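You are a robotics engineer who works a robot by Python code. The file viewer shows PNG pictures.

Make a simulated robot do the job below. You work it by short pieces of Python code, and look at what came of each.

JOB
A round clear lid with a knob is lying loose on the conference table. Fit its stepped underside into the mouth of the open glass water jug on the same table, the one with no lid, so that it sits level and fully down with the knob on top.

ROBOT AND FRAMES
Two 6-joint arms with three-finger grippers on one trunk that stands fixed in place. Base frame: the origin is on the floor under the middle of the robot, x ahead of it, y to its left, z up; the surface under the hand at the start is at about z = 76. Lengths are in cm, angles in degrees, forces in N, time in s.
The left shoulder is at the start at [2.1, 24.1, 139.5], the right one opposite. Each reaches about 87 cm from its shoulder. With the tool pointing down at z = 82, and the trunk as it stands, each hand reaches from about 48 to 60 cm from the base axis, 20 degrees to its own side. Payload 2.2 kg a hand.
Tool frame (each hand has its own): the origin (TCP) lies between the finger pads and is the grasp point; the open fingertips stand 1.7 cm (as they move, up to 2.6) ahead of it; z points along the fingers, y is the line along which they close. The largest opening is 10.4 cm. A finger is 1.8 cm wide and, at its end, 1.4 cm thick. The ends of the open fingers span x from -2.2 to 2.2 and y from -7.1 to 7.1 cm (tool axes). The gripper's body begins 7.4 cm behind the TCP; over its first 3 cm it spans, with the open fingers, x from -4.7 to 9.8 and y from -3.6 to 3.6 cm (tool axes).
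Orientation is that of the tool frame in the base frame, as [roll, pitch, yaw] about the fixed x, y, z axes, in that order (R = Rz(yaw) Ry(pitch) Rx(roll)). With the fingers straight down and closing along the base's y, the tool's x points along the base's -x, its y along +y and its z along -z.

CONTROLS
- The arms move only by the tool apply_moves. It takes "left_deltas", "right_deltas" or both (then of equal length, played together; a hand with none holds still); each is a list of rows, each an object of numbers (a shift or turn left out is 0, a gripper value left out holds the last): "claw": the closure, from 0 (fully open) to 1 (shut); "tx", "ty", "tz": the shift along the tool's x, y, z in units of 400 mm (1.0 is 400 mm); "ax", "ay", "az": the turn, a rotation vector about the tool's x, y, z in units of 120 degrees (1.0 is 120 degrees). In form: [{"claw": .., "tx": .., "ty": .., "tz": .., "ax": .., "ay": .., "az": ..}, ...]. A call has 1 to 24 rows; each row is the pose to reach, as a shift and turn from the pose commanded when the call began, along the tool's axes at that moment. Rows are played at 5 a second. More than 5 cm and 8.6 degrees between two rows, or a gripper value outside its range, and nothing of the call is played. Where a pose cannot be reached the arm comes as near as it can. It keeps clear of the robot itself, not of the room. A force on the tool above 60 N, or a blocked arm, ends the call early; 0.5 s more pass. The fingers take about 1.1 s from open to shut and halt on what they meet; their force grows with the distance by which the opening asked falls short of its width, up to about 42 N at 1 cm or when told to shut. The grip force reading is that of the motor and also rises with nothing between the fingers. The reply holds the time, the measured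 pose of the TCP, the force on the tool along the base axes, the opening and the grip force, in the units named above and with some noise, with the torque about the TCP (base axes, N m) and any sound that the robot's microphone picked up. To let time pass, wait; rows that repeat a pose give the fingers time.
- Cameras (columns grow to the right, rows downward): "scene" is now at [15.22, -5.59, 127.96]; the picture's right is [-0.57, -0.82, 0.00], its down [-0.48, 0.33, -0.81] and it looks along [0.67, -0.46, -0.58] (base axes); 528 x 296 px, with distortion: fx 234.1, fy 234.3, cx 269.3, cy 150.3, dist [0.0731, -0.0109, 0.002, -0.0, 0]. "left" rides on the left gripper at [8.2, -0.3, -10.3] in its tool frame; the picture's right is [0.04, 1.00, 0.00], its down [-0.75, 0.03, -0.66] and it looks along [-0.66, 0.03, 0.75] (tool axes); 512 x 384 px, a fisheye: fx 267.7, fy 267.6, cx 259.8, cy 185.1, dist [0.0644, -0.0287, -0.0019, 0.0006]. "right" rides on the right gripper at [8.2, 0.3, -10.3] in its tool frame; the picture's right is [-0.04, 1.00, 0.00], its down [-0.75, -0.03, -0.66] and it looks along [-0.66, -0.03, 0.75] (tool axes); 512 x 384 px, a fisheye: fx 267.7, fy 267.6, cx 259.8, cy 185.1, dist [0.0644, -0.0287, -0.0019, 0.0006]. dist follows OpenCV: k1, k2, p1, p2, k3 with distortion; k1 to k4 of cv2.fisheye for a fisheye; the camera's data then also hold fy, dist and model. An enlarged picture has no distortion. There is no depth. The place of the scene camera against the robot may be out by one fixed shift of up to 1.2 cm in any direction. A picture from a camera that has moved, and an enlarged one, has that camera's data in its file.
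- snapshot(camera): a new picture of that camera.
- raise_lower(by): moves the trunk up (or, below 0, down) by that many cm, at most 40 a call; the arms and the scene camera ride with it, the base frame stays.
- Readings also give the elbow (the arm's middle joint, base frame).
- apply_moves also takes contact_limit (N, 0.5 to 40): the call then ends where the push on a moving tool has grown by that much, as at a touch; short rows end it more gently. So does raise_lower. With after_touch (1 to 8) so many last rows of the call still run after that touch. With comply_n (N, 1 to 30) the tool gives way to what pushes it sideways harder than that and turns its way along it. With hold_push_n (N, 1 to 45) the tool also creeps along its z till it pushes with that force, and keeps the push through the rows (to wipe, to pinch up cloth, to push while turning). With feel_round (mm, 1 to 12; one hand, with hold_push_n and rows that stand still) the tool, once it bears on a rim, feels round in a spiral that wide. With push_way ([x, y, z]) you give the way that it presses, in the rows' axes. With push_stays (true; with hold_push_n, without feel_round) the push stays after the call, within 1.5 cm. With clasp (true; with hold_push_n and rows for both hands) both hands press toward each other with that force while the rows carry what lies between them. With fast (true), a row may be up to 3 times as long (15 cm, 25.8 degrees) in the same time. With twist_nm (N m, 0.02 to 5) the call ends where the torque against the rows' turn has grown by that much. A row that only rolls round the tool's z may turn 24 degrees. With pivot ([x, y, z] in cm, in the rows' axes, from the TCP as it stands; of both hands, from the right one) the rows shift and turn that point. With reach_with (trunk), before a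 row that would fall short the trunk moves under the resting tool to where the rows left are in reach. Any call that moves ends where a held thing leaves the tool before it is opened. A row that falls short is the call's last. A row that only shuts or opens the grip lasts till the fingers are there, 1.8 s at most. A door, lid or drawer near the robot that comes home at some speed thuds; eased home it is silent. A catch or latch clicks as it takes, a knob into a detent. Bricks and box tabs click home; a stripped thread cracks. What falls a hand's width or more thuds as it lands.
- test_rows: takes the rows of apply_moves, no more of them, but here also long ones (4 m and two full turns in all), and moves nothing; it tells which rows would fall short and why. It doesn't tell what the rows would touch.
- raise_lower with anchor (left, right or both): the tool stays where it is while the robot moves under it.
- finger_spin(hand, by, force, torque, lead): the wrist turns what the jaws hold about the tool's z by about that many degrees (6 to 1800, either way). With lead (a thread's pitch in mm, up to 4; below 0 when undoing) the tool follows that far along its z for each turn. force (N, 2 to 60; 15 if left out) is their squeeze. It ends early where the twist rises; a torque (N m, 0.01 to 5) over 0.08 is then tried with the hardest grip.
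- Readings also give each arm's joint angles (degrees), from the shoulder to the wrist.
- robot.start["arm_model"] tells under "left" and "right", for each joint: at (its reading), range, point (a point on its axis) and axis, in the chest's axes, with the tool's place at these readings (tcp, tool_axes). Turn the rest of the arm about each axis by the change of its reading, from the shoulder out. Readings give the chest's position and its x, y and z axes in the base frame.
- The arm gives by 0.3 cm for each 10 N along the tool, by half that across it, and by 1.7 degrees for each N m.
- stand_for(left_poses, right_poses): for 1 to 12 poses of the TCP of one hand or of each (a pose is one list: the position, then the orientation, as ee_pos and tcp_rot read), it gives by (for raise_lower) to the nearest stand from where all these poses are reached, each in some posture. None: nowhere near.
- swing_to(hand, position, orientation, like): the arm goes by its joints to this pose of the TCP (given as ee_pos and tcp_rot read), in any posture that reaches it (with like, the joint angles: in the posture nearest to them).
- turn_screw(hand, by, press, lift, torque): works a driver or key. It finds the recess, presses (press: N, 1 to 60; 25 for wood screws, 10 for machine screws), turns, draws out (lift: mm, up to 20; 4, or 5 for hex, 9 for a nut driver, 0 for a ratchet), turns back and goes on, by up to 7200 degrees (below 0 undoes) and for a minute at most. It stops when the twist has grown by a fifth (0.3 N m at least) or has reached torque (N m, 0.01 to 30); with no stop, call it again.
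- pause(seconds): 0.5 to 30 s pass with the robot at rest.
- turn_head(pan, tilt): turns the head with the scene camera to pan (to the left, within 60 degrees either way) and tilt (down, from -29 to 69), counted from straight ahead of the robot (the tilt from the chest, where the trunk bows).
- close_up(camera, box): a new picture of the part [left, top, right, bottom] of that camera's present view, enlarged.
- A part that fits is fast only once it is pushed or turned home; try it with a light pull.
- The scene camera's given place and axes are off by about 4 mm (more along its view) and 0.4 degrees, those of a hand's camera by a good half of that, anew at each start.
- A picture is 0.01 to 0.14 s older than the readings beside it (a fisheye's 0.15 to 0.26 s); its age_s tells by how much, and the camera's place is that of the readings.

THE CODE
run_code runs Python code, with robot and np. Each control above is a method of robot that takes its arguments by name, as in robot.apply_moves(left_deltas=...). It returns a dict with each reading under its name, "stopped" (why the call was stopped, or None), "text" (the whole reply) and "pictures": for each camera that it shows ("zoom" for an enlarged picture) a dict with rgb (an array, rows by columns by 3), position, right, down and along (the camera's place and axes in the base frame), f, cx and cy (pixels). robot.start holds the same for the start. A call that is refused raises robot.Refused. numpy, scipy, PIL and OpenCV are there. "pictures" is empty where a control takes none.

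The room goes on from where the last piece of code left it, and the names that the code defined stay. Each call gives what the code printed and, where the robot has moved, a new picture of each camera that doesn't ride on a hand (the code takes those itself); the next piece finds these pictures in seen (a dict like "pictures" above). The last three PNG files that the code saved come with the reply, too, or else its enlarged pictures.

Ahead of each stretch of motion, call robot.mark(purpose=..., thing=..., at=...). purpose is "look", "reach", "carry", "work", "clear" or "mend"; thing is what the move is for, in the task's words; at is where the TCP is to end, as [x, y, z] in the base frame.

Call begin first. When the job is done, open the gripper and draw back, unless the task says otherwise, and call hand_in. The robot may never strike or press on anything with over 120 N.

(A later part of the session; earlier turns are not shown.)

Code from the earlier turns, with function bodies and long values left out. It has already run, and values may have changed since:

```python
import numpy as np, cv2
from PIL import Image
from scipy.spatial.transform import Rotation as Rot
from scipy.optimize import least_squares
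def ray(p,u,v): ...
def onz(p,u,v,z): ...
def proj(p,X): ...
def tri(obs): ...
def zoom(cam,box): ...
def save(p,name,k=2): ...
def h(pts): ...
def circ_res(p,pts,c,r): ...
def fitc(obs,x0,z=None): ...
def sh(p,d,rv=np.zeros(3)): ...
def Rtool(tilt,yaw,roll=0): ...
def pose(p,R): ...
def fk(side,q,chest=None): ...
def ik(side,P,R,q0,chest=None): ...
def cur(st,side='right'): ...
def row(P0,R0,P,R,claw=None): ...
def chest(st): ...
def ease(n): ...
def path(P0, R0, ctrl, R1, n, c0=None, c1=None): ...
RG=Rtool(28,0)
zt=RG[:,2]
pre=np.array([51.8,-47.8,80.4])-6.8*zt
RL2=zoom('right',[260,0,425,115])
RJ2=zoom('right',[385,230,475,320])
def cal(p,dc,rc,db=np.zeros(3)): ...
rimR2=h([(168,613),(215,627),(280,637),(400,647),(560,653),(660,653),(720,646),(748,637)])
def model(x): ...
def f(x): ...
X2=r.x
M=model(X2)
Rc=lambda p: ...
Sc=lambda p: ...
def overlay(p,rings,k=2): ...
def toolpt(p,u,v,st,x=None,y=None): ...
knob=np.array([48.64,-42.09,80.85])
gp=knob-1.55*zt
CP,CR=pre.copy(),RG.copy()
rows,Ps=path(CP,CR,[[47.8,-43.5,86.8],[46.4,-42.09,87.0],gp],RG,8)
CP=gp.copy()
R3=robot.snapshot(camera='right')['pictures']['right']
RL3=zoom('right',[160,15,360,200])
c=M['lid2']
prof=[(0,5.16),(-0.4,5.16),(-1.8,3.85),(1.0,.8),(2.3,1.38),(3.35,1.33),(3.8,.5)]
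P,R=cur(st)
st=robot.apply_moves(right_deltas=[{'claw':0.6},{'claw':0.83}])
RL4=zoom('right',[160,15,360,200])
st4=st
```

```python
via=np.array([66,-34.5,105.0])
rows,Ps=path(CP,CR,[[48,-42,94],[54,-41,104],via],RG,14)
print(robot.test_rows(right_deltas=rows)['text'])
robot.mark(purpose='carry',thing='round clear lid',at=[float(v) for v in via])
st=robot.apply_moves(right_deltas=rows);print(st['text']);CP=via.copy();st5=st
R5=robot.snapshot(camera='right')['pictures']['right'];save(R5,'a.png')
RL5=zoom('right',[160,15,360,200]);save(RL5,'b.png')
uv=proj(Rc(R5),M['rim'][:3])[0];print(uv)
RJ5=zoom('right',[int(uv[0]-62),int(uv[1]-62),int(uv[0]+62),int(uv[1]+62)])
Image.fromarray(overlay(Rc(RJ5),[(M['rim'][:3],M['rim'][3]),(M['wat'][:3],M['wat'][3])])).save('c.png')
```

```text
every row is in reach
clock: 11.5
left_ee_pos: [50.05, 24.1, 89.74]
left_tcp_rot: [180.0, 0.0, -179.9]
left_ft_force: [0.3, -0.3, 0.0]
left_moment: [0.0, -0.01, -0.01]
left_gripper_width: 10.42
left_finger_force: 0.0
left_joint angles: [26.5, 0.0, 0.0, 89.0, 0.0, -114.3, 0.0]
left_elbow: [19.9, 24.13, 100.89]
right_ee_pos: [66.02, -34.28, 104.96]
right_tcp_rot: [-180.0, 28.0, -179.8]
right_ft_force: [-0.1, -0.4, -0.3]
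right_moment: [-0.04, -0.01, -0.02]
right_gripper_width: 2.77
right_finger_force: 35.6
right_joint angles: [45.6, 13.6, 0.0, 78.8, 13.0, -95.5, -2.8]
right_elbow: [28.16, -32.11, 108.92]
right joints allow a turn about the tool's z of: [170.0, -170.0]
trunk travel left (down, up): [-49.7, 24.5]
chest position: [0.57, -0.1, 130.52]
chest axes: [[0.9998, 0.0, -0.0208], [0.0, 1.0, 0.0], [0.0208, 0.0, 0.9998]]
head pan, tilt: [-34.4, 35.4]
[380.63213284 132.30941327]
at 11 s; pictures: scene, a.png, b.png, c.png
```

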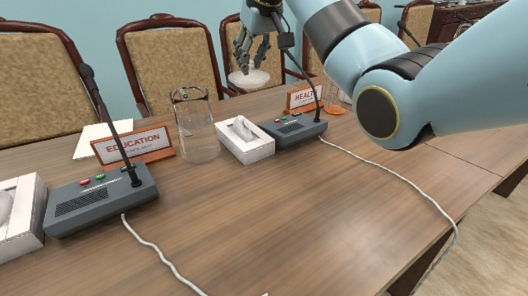

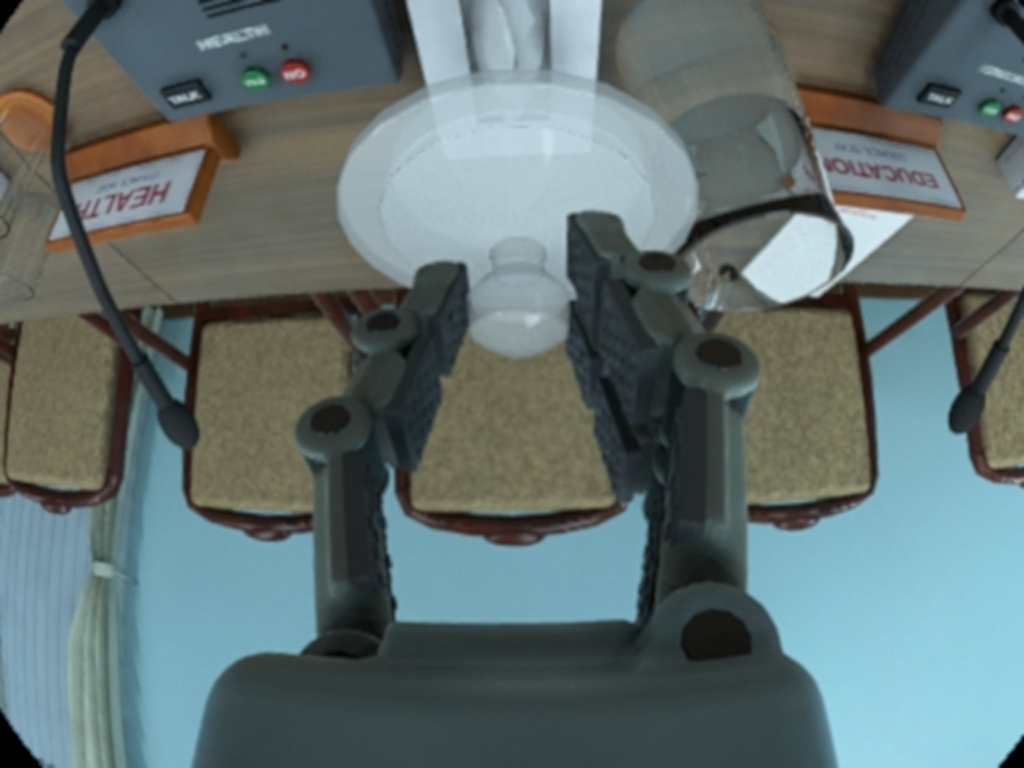

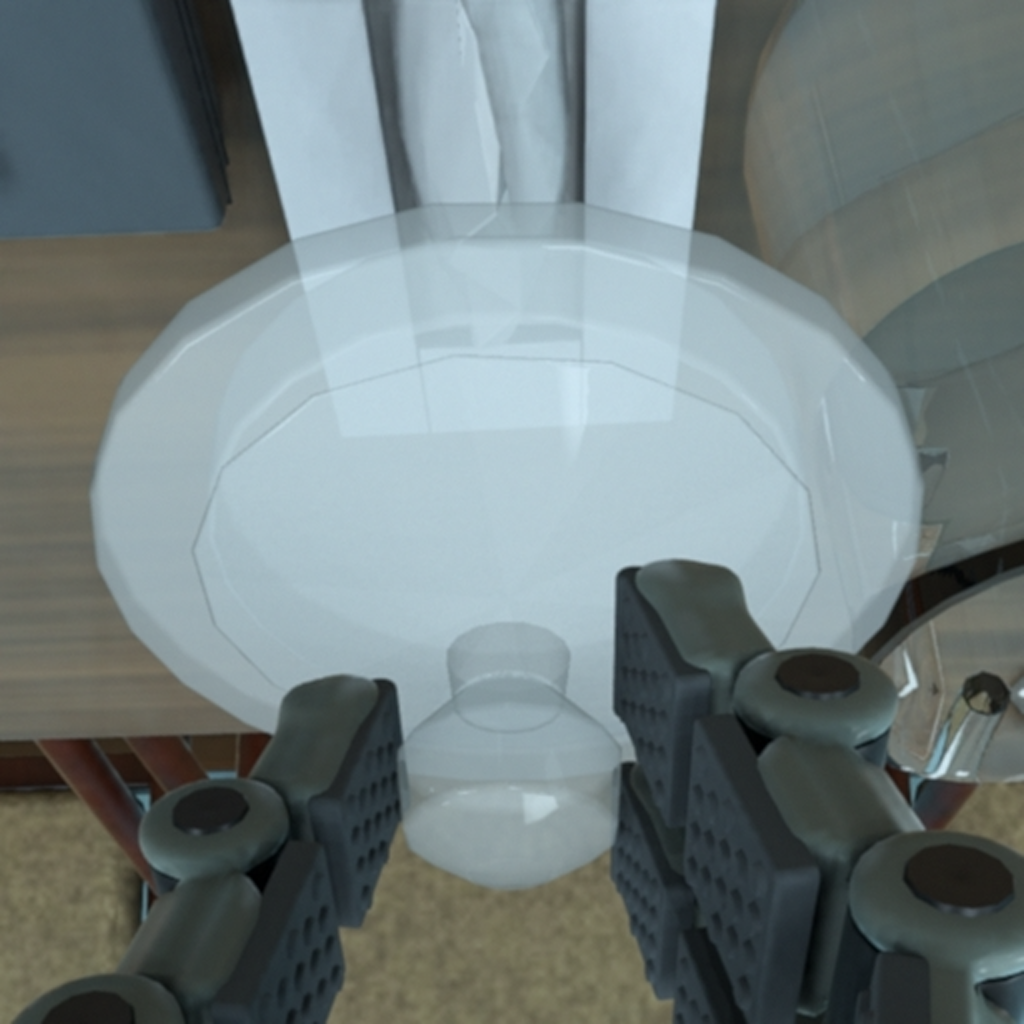

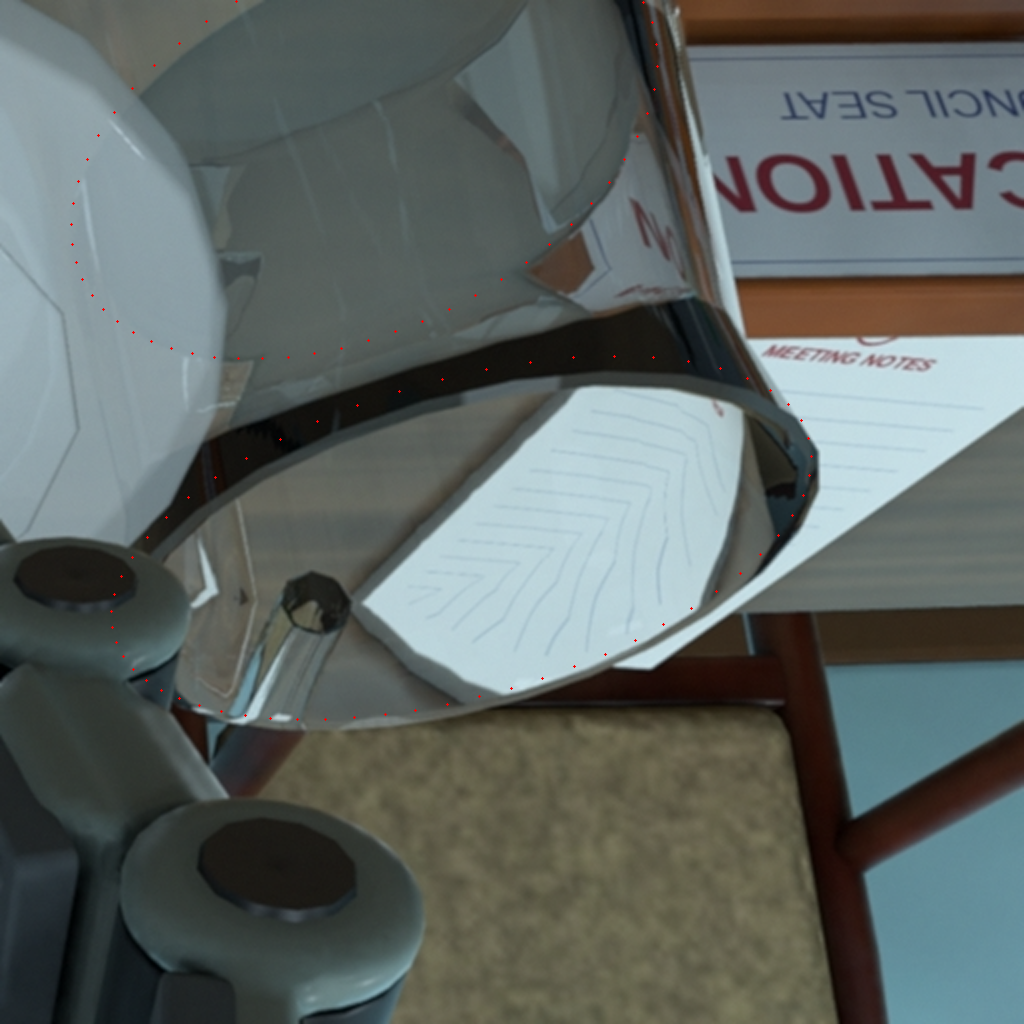

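```python
rimR5=h([(155,553),(195,512),(255,470),(330,432),(420,401),(510,381),(600,372),(680,374),(745,389),(795,420),(817,462),(813,505),(780,555),(690,620),(600,668),(500,703),(410,724),(320,729),(240,724),(180,705)])
extra=[('r',RJ5,rimR5,'rim')]
r=least_squares(f,X2,jac='3-point');X3=r.x;M=model(X3);f(X3)
print({k:v.round(2) for k,v in M.items()},f.last)
print('single view',fitc([(Rc(RJ5),rimR5)],[77,-22,96,4.97],M['rim'][2]),fitc([(Rc(RJ5),rimR5),(Rc(RJ2),rimR2)],[77,-22,96,4.97]))
lidR5=h([(440,240),(585,241),(300,276),(185,345),(722,277),(830,335),(885,410),(922,490),(918,565),(885,630),(92,497),(102,565),(135,630),(195,690),(265,730)])
P5,Rr5=cur(st5)
def fl(x):
    return circ_res(Rc(RL5),lidR5,x,M['lid'][3])
rr=least_squares(fl,P5+[0.6,0,-4]);print('lid in hand',rr.x,rr.x-P5,np.sqrt(np.mean(rr.fun**2)));off=rr.x-P5
print('at grasp',M['lid2'][:3]-cur(st4)[0])
SL5=zoom('scene',[222,58,278,100])
c5=rr.x
Image.fromarray(overlay(Sc(SL5),[([c5[0],c5[1],c5[2]+dz],q_) for dz,q_ in prof[:3]])).save('a.png')
SJ5=zoom('scene',[146,76,234,125])
Image.fromarray(overlay(Sc(SJ5),[(M['rim'][:3],M['rim'][3])])).save('b.png')
Image.fromarray(overlay(Rc(RJ5),[(M['rim'][:3],M['rim'][3])])).save('c.png')
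```

```text
{'d': array([ 0.46, -0.14,  0.56]), 'lid': array([ 51.83, -48.06,  77.92,   5.19]), 'rim': array([ 77.25, -21.89,  95.92,   5.  ]), 'wat': array([ 77.25, -21.89,  87.76,   4.77]), 'rs': array([ 0.33, -0.17, -0.1 ]), 'rr': array([ 0.11, -0.06, -0.01]), 'rl': array([ 0.11, -0.01, -0.  ]), 'dr': array([-0.06, -0.  ,  0.34]), 'dl': array([ 0.08, -0.01, -0.09]), 'lid2': array([ 48.71, -42.2 ,  77.92,   5.19])} [0.065, 0.05, 0.09, 0.04, 0.043, 0.044, 0.041, 0.05, 0.058, 0.053, 0.111, 0.097, 0.054, 0.126, 0.037]
single view (array([ 77.29, -21.86,  95.92,   5.01]), np.float64(0.027)) (array([ 77.31, -21.84,  95.9 ,   5.  ]), np.float64(0.031))
lid in hand [ 66.90568594 -34.44978649 100.82532049] [ 0.88568594 -0.16978649 -4.13467951] 0.04831332770268564
at grasp [ 0.66804705 -0.05395489 -4.15852557]
at 11 s; pictures: a.png, b.png, c.png
```

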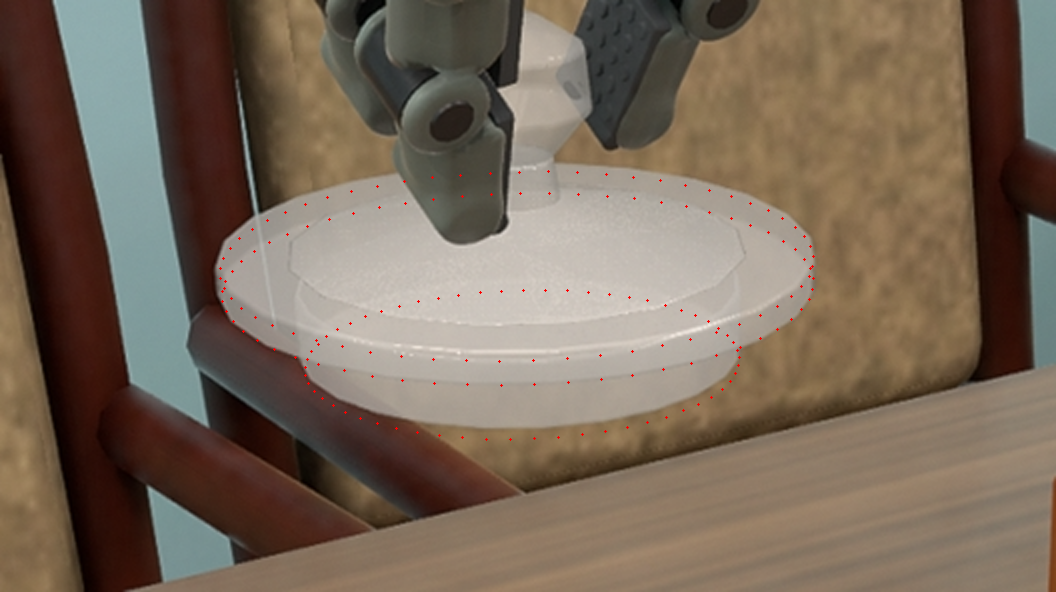

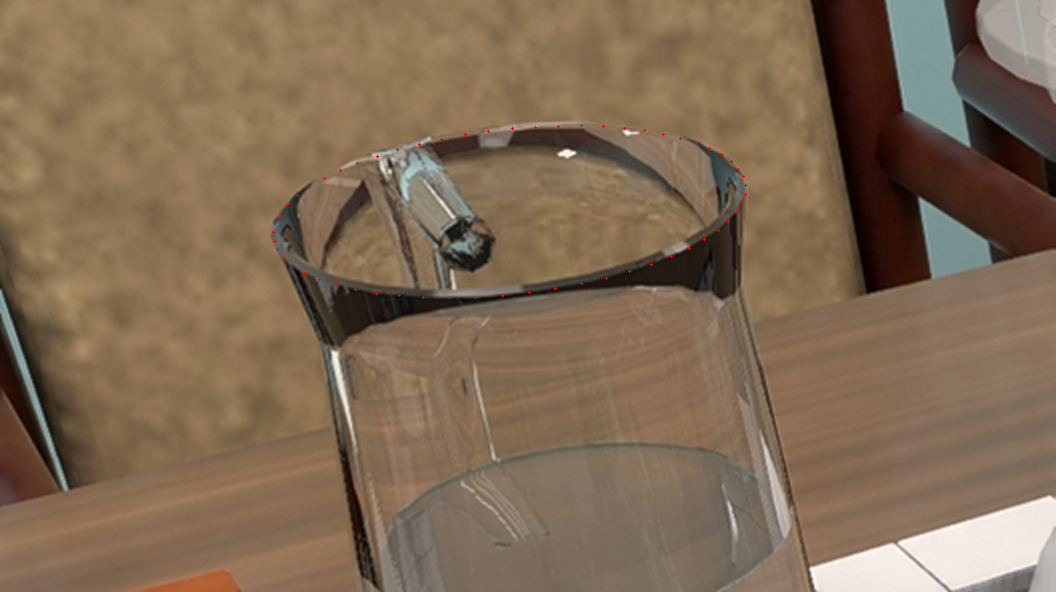

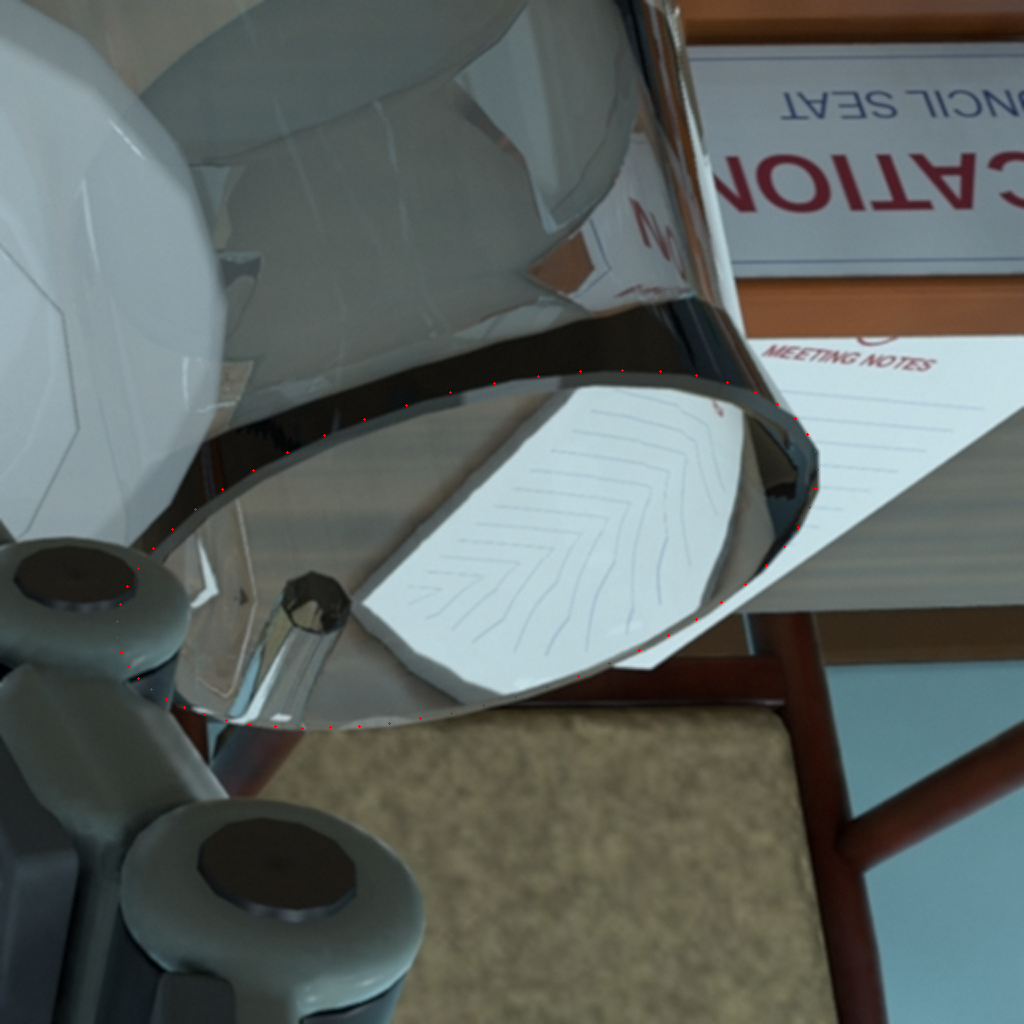

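```python
hov=np.array([76.43,-21.76,102.9])
rows,Ps=path(CP,CR,[[72,-27,105.5],[76.43,-21.76,105.5],hov],RG,9)
print(robot.test_rows(right_deltas=rows)['text'])
robot.mark(purpose='carry',thing='round clear lid',at=[float(v) for v in hov])
st=robot.apply_moves(right_deltas=rows);print(st['text']);CP=hov.copy();st6=st
R6=robot.snapshot(camera='right')['pictures']['right'];save(R6,'a.png')
RL6=zoom('right',[160,0,360,200]);SJ6=zoom('scene',[146,66,234,115])
c6=cur(st)[0]+off;print(c6)
rings=[(M['rim'][:3],M['rim'][3])]
Image.fromarray(overlay(Rc(RL6),rings)).save('b.png')
Image.fromarray(overlay(Sc(SJ6),rings+[(c6,5.19)])).save('c.png')
```

```text
every row is in reach
clock: 13.9
left_ee_pos: [50.05, 24.11, 89.74]
left_tcp_rot: [180.0, 0.0, -179.9]
left_ft_force: [-0.3, 0.6, 0.1]
left_moment: [0.0, 0.02, -0.02]
left_gripper_width: 10.42
left_finger_force: 0.1
left_joint angles: [26.5, 0.0, 0.0, 89.0, 0.0, -114.3, 0.0]
left_elbow: [19.9, 24.13, 100.89]
right_ee_pos: [76.46, -21.64, 102.98]
right_tcp_rot: [-180.0, 28.0, -179.8]
right_ft_force: [-0.5, 0.2, 0.2]
right_moment: [-0.02, 0.02, -0.01]
right_gripper_width: 2.77
right_finger_force: 35.3
right_joint angles: [65.5, -2.4, 0.0, 37.2, -2.0, -73.6, 1.9]
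right_elbow: [34.84, -22.61, 118.15]
right joints allow a turn about the tool's z of: [170.0, -170.0]
trunk travel left (down, up): [-49.7, 24.5]
chest position: [0.57, -0.09, 130.52]
chest axes: [[0.9998, 0.0, -0.0208], [0.0, 1.0, -0.0001], [0.0208, 0.0001, 0.9998]]
head pan, tilt: [-34.4, 35.4]
[ 77.34568594 -21.80978649  98.84532049]
at 14 s; pictures: scene, a.png, b.png, c.png
```

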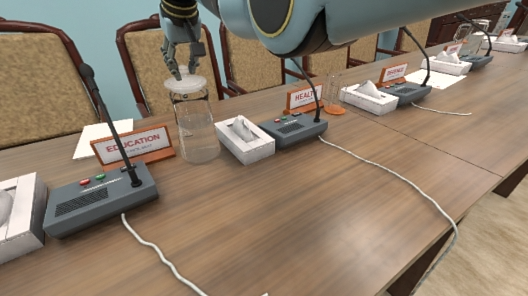

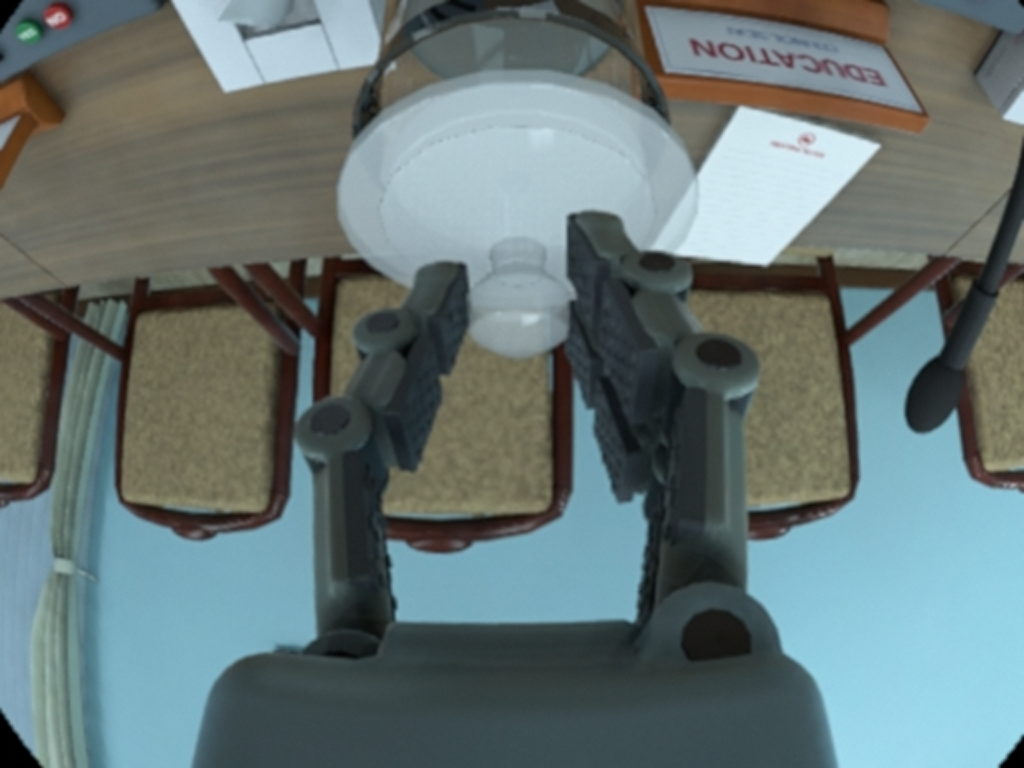

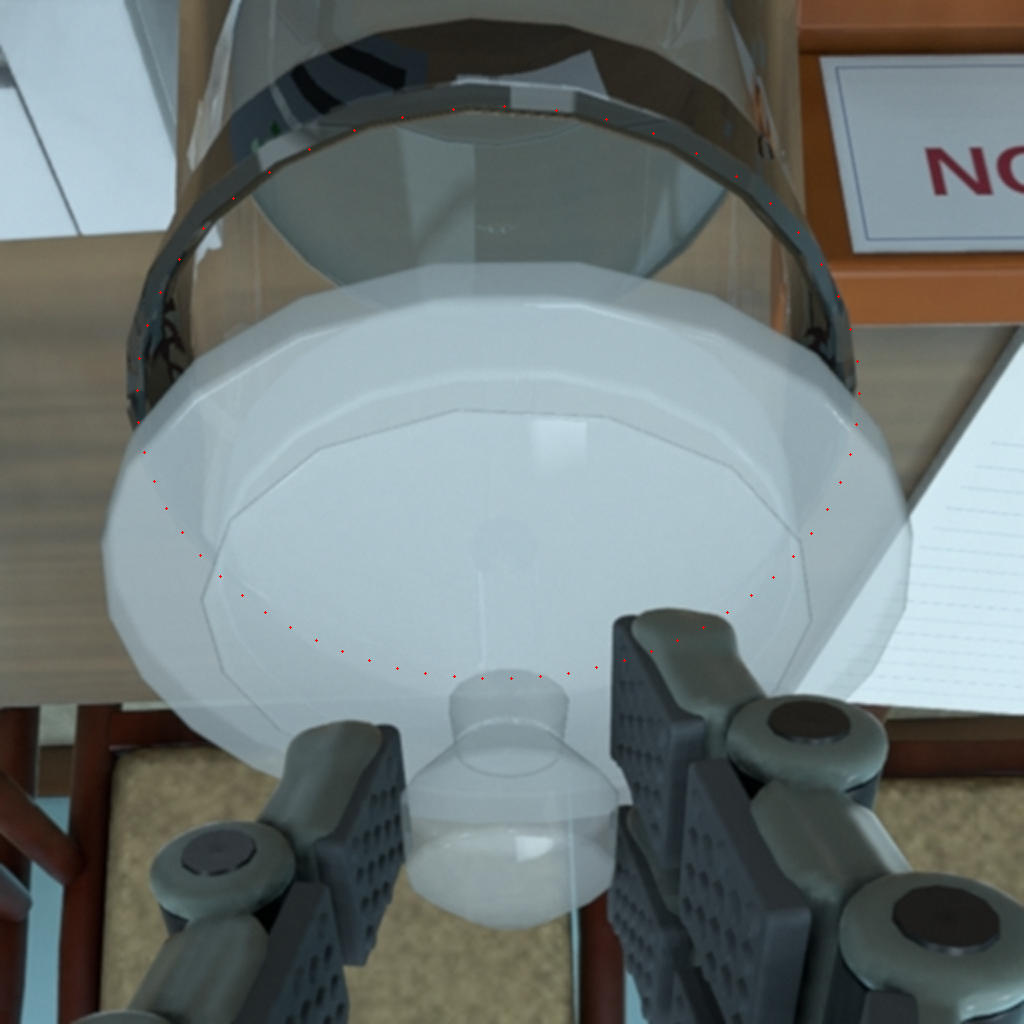

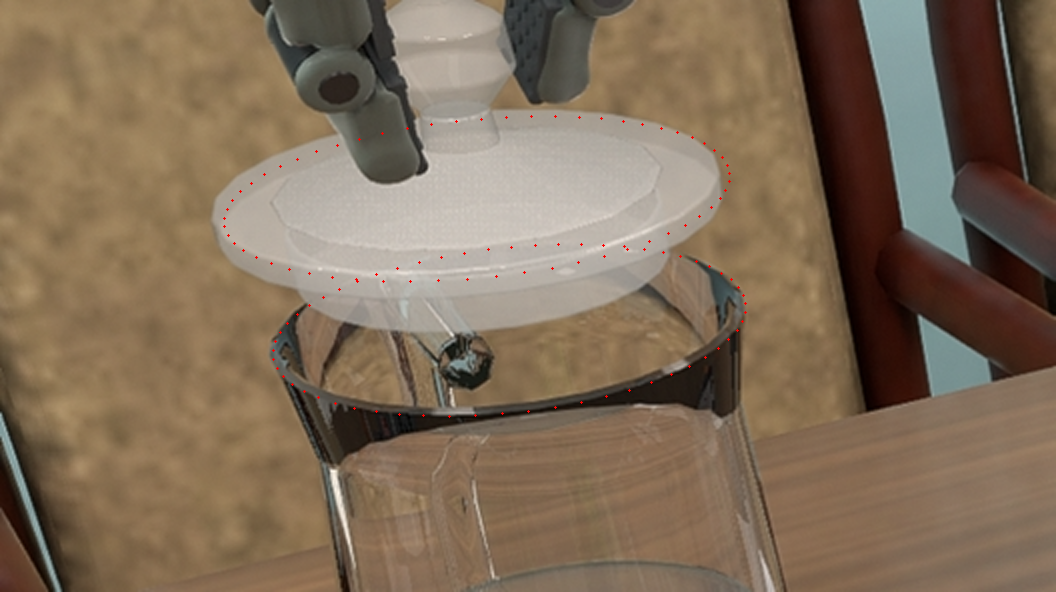

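```python
rimR6=h([(127,400),(128,345),(148,270),(188,205),(255,148),(330,110),(410,88),(505,84),(580,88),(650,108),(730,153),(790,208),(835,278),(855,345),(856,385)])
lidR6=h([(440,297),(580,299),(305,334),(192,402),(715,335),(820,393),(875,465),(912,540),(908,610),(878,675),(103,550),(112,615),(145,680),(200,738),(270,775)])
rimS6=h([(271,353),(281,328),(300,308),(690,257),(730,278),(745,306),(730,335),(690,365),(620,392),(540,409),(450,415),(380,413),(320,399),(285,380)])
lidS6=h([(212,218),(222,192),(255,167),(320,140),(520,110),(590,111),(660,123),(705,146),(721,170),(705,200),(660,226),(600,246),(520,263),(420,272),(340,271),(270,258),(228,240)])
def g(x):
    rim=x[:3];lid=x[3:6];S=cal(SJ6,np.zeros(3),M['rs'],M['d']+x[6:9]);H=Rc(RL6)
    return np.concatenate([circ_res(H,rimR6,rim,x[9])/.05,circ_res(H,lidR6,lid,x[10])/.05,circ_res(S,rimS6,rim,x[9])/.05,circ_res(S,lidS6,lid,x[10])/.05,x[6:9]/.4,[(x[9]-5)/.03,(x[10]-5.19)/.03]])
rr=least_squares(g,np.r_[M['rim'][:3],c6,0,0,0,5,5.19],jac='3-point');x=rr.x
print(x.round(2),'lid-rim',(x[3:6]-x[:3]).round(2),np.sqrt(np.mean(rr.fun**2)))
```

```text
[ 7.704e+01 -2.198e+01  9.585e+01  7.727e+01 -2.179e+01  9.889e+01
 -2.000e-02 -1.700e-01 -1.600e-01  5.000e+00  5.190e+00] lid-rim [0.23 0.19 3.04] 0.599469326663457
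at 14 s; pictures: none, as the robot has not moved
```

```python
dzs=[0.4,0.9,1.4,1.8,2.1,2.3,2.45,2.6,2.75,2.9]
rows=[row(CP,CR,CP+np.array([-0.22*min(1,d/0.9),-0.19*min(1,d/0.9),-d]),RG) for d in dzs]
robot.mark(purpose='carry',thing='round clear lid',at=[76.21,-21.95,100.4])
st=robot.apply_moves(right_deltas=rows,contact_limit=4);print(st['text']);st7=st
RL7=zoom('right',[160,0,360,200]);SJ7=zoom('scene',[146,66,234,115])
save(RL7,'a.png');save(SJ7,'b.png')
```

```text
clock: 16.2
left_ee_pos: [50.04, 24.1, 89.75]
left_tcp_rot: [180.0, 0.0, -179.9]
left_ft_force: [0.1, -0.1, -0.1]
left_moment: [0.01, 0.02, 0.03]
left_gripper_width: 10.42
left_finger_force: 0.0
left_joint angles: [26.5, 0.0, 0.0, 89.0, 0.0, -114.3, 0.0]
left_elbow: [19.9, 24.13, 100.89]
right_ee_pos: [76.29, -21.96, 100.54]
right_tcp_rot: [-179.7, 28.2, -179.7]
right_ft_force: [1.1, -0.1, -0.5]
right_moment: [0.01, -0.02, 0.02]
right_gripper_width: 2.77
right_finger_force: 35.1
right_joint angles: [64.2, -2.1, 0.0, 35.5, -2.1, -70.5, 1.7]
right_elbow: [34.54, -22.67, 117.66]
right joints allow a turn about the tool's z of: [170.0, -170.0]
trunk travel left (down, up): [-49.7, 24.4]
chest position: [0.57, -0.1, 130.52]
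chest axes: [[0.9998, -0.0001, -0.0208], [0.0001, 1.0, 0.0], [0.0208, 0.0, 0.9998]]
head pan, tilt: [-34.4, 35.4]
stopped in row 9 (right hand): the force on the tool changed by as much as was asked; the commanded pose now lies on the row's line, as far along as the tool got
at 16 s; pictures: scene, a.png, b.png
```

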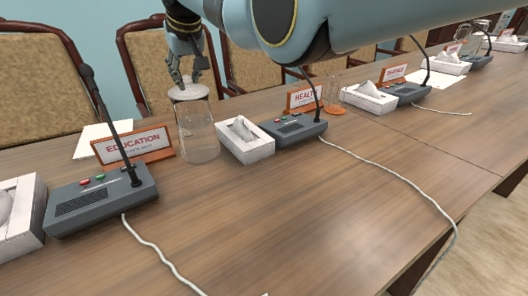

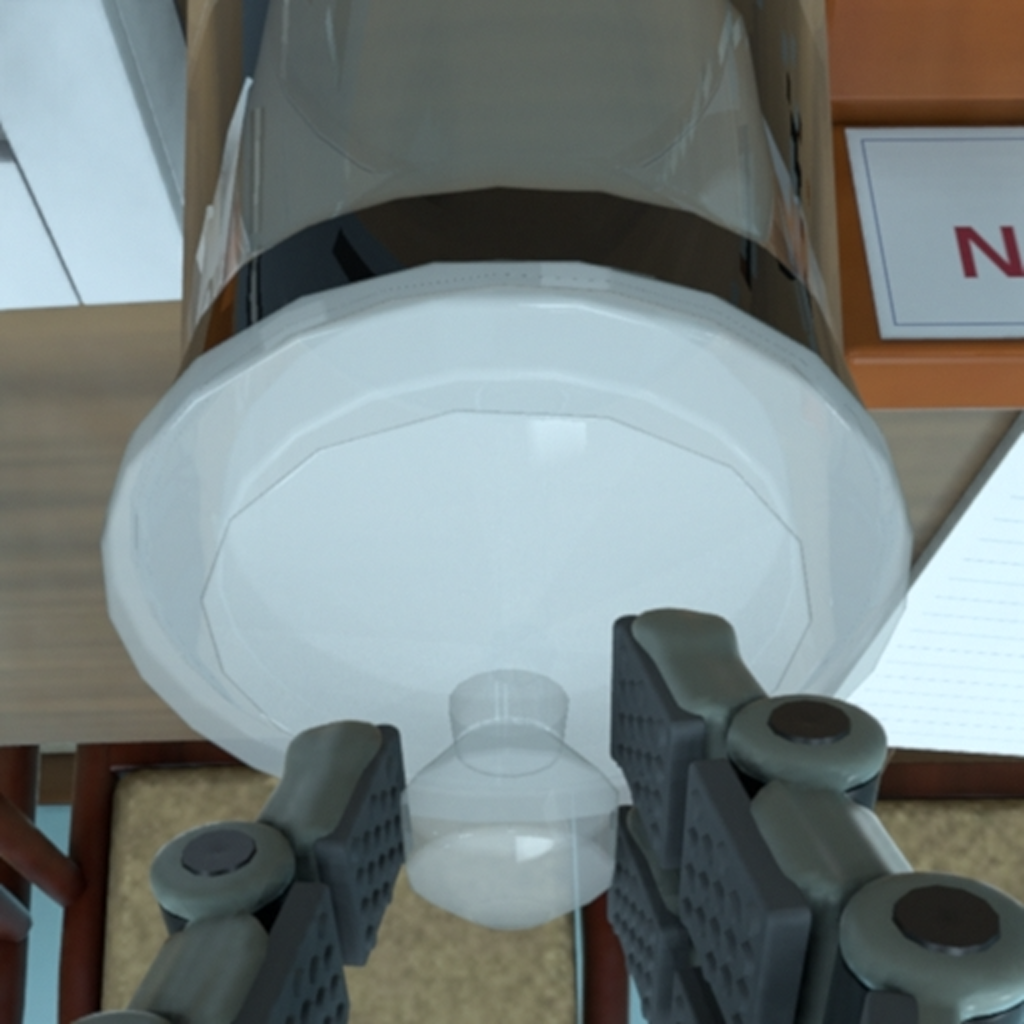

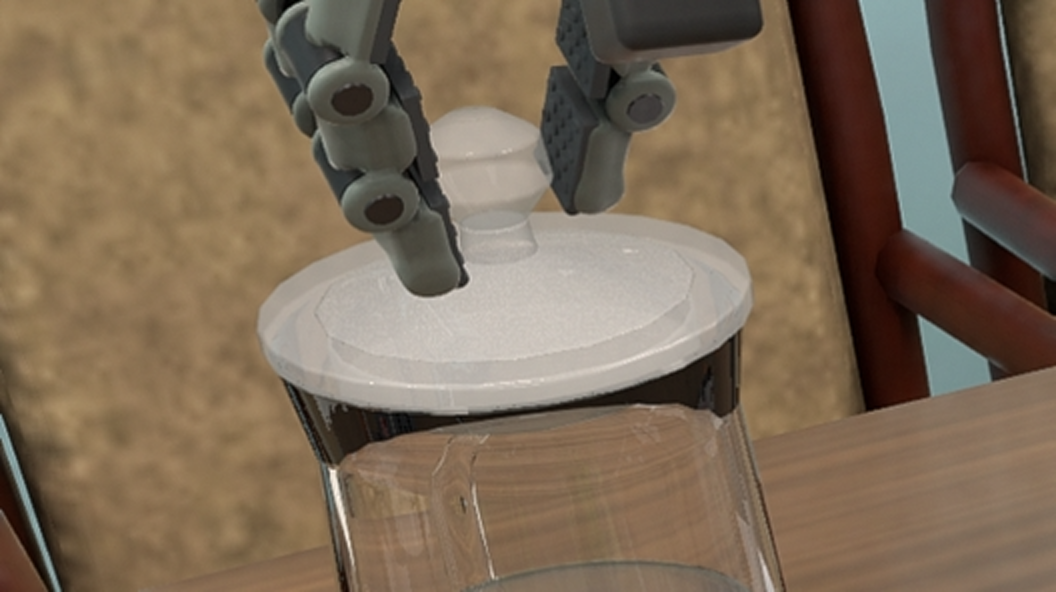

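```python
P0,R0=cur(st)
end=np.array([63,-25,108.0])
robot.mark(purpose='clear',thing='round clear lid',at=[float(v) for v in end])
rows,Ps=path(P0,R0,[P0-7*zt,[69,-23,108],end],RG,9,0.42,0.0)
rows=[{'claw':0.68},{'claw':0.45}]+rows
print(robot.test_rows(right_deltas=rows)['text'])
st=robot.apply_moves(right_deltas=rows);print(st['text']);st8=st
R8=robot.snapshot(camera='right')['pictures']['right'];save(R8,'a.png')
uv=proj(Rc(R8),M['rim'][:3]+[0,0,1])[0]
RJ8=zoom('right',[int(uv[0]-70),max(0,int(uv[1]-70)),int(uv[0]+70),int(uv[1]+70)]);SJ8=zoom('scene',[146,66,234,115])
save(RJ8,'b.png');save(SJ8,'c.png')
```

```text
every row is in reach
clock: 19.3
left_ee_pos: [50.04, 24.11, 89.75]
left_tcp_rot: [180.0, 0.0, -179.9]
left_ft_force: [-0.3, 0.3, 0.6]
left_moment: [-0.01, -0.01, -0.03]
left_gripper_width: 10.42
left_finger_force: 0.0
left_joint angles: [26.5, 0.0, 0.0, 89.0, 0.0, -114.3, 0.0]
left_elbow: [19.9, 24.13, 100.89]
right_ee_pos: [62.83, -24.88, 108.11]
right_tcp_rot: [179.6, 27.9, 179.8]
right_ft_force: [-0.7, -0.4, 0.3]
right_moment: [-0.01, -0.01, -0.01]
right_gripper_width: 10.37
right_finger_force: 0.0
right_joint angles: [43.4, 1.3, 0.0, 91.5, 1.6, -105.8, 0.3]
right_elbow: [27.92, -24.82, 107.22]
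right joints allow a turn about the tool's z of: [170.0, -170.0]
trunk travel left (down, up): [-49.7, 24.4]
chest position: [0.57, -0.1, 130.52]
chest axes: [[0.9998, 0.0, -0.0208], [0.0, 1.0, 0.0], [0.0208, 0.0, 0.9998]]
head pan, tilt: [-34.4, 35.4]
at 19 s; pictures: scene, a.png, b.png, c.png
```

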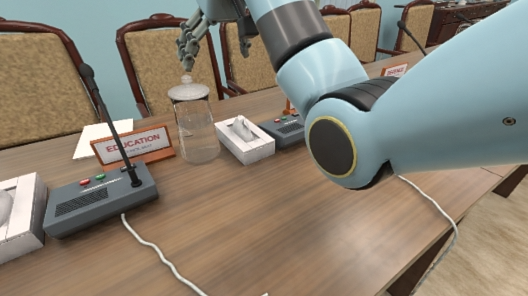

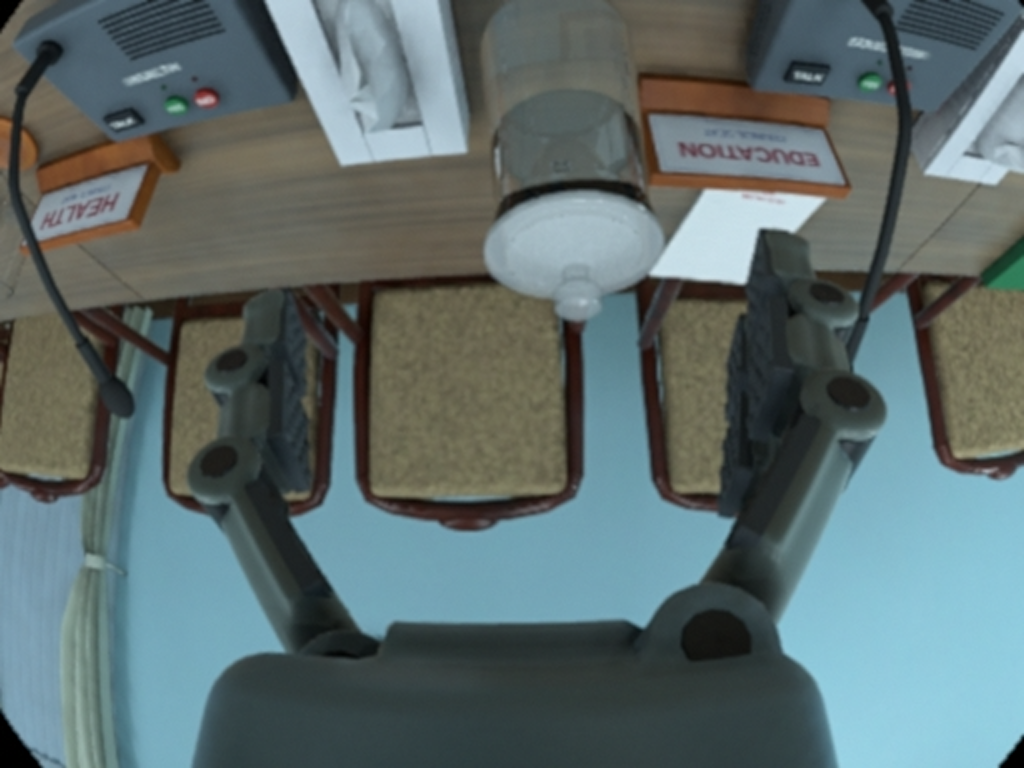

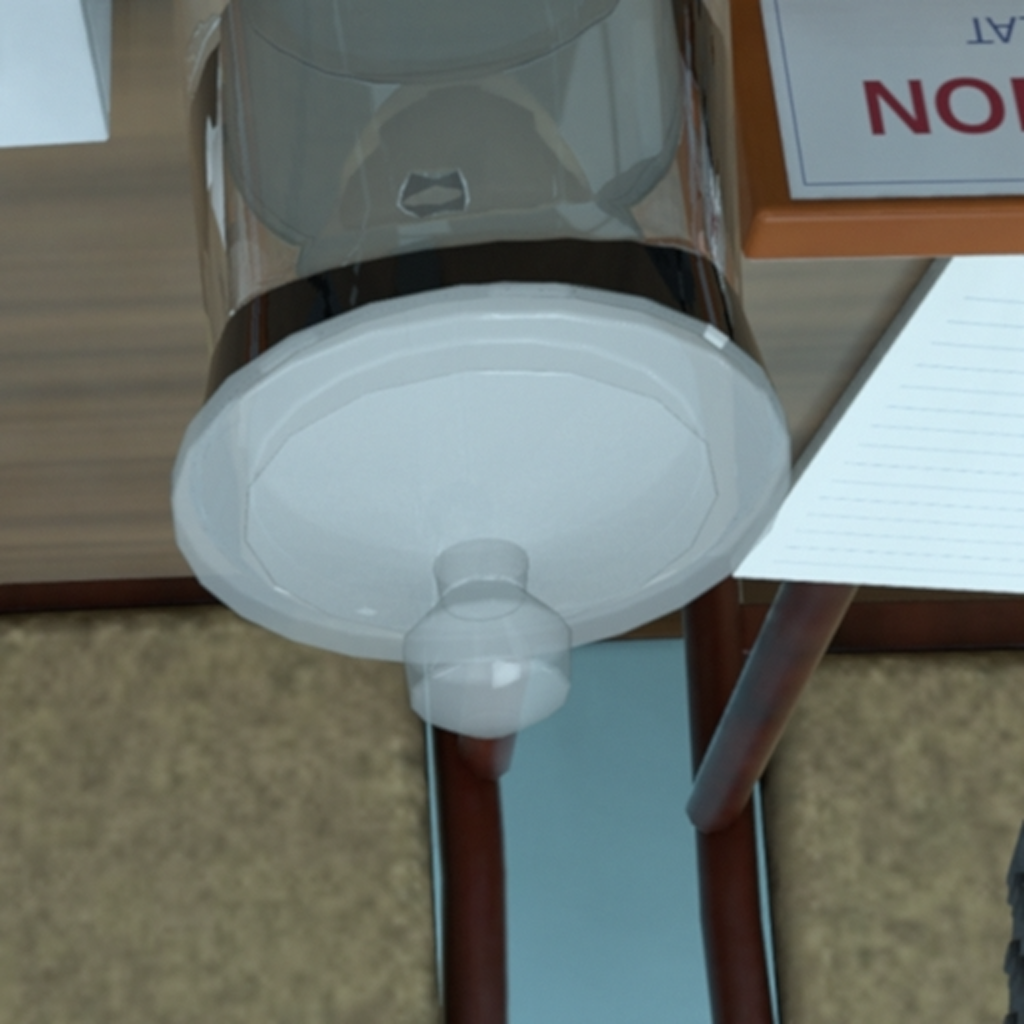

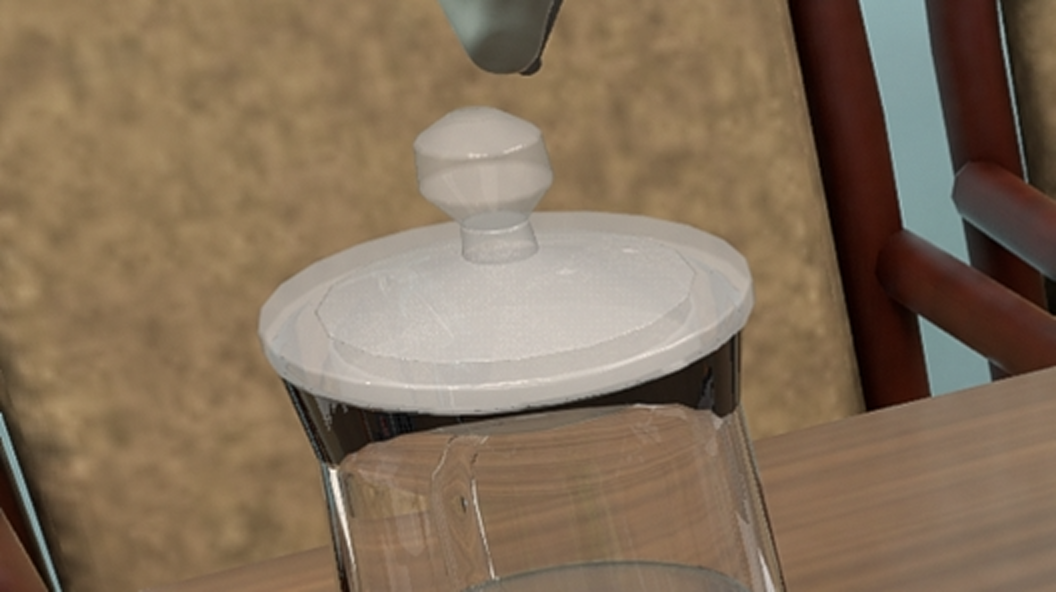

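```python
lidS8=h([(258,333),(268,297),(305,266),(375,238),(560,211),(630,214),(700,230),(742,253),(752,283),(735,311),(690,337),(620,362),(540,378),(450,386),(370,382),(305,368),(268,350)])
lidR8=h([(440,314),(540,308),(350,337),(270,375),(205,430),(630,317),(712,342),(770,395),(790,470),(772,530),(735,575),(660,618),(580,648),(385,658),(300,642),(225,605),(182,552),(172,500)])
Sx=cal(SJ8,np.zeros(3),M['rs'],M['d']+x[6:9])
def rot_about(p,c,rv):
    R=Rot.from_rotvec(np.radians([rv[0],rv[1],0])).as_matrix().T;q=dict(p)
    q['position']=c+R@(p['position']-c)
    for k in('right','down','along'):q[k]=R@p[k]
    return q
def g2(y): return np.r_[circ_res(rot_about(Sx,y[:3],y[3:5]),lidS8,y[:3],5.19),circ_res(rot_about(Rc(RJ8),y[:3],y[3:5]),lidR8,y[:3],5.19)]
rr=least_squares(g2,np.r_[x[:3]+[0,0,.6],0.01,0.01],jac='3-point')
print('lid top minus rim',(rr.x[:3]-x[:3]).round(2),'tilt',rr.x[3:].round(1),np.sqrt(np.mean(rr.fun**2)))
print('jug shift px',cv2.phaseCorrelate(SJ6['rgb'][225:296,140:420].mean(2),SJ8['rgb'][225:296,140:420].mean(2)))
```

```text
lid top minus rim [-0.31 -0.06  0.75] tilt [0.1 0.3] 0.06335351009487557
jug shift px ((-0.0746983348240633, 0.044344630777601424), 1.0051553466350878)
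at 19 s; pictures: none, as the robot has not moved
```

Request:
hand_in()

```text
Handed in.
```

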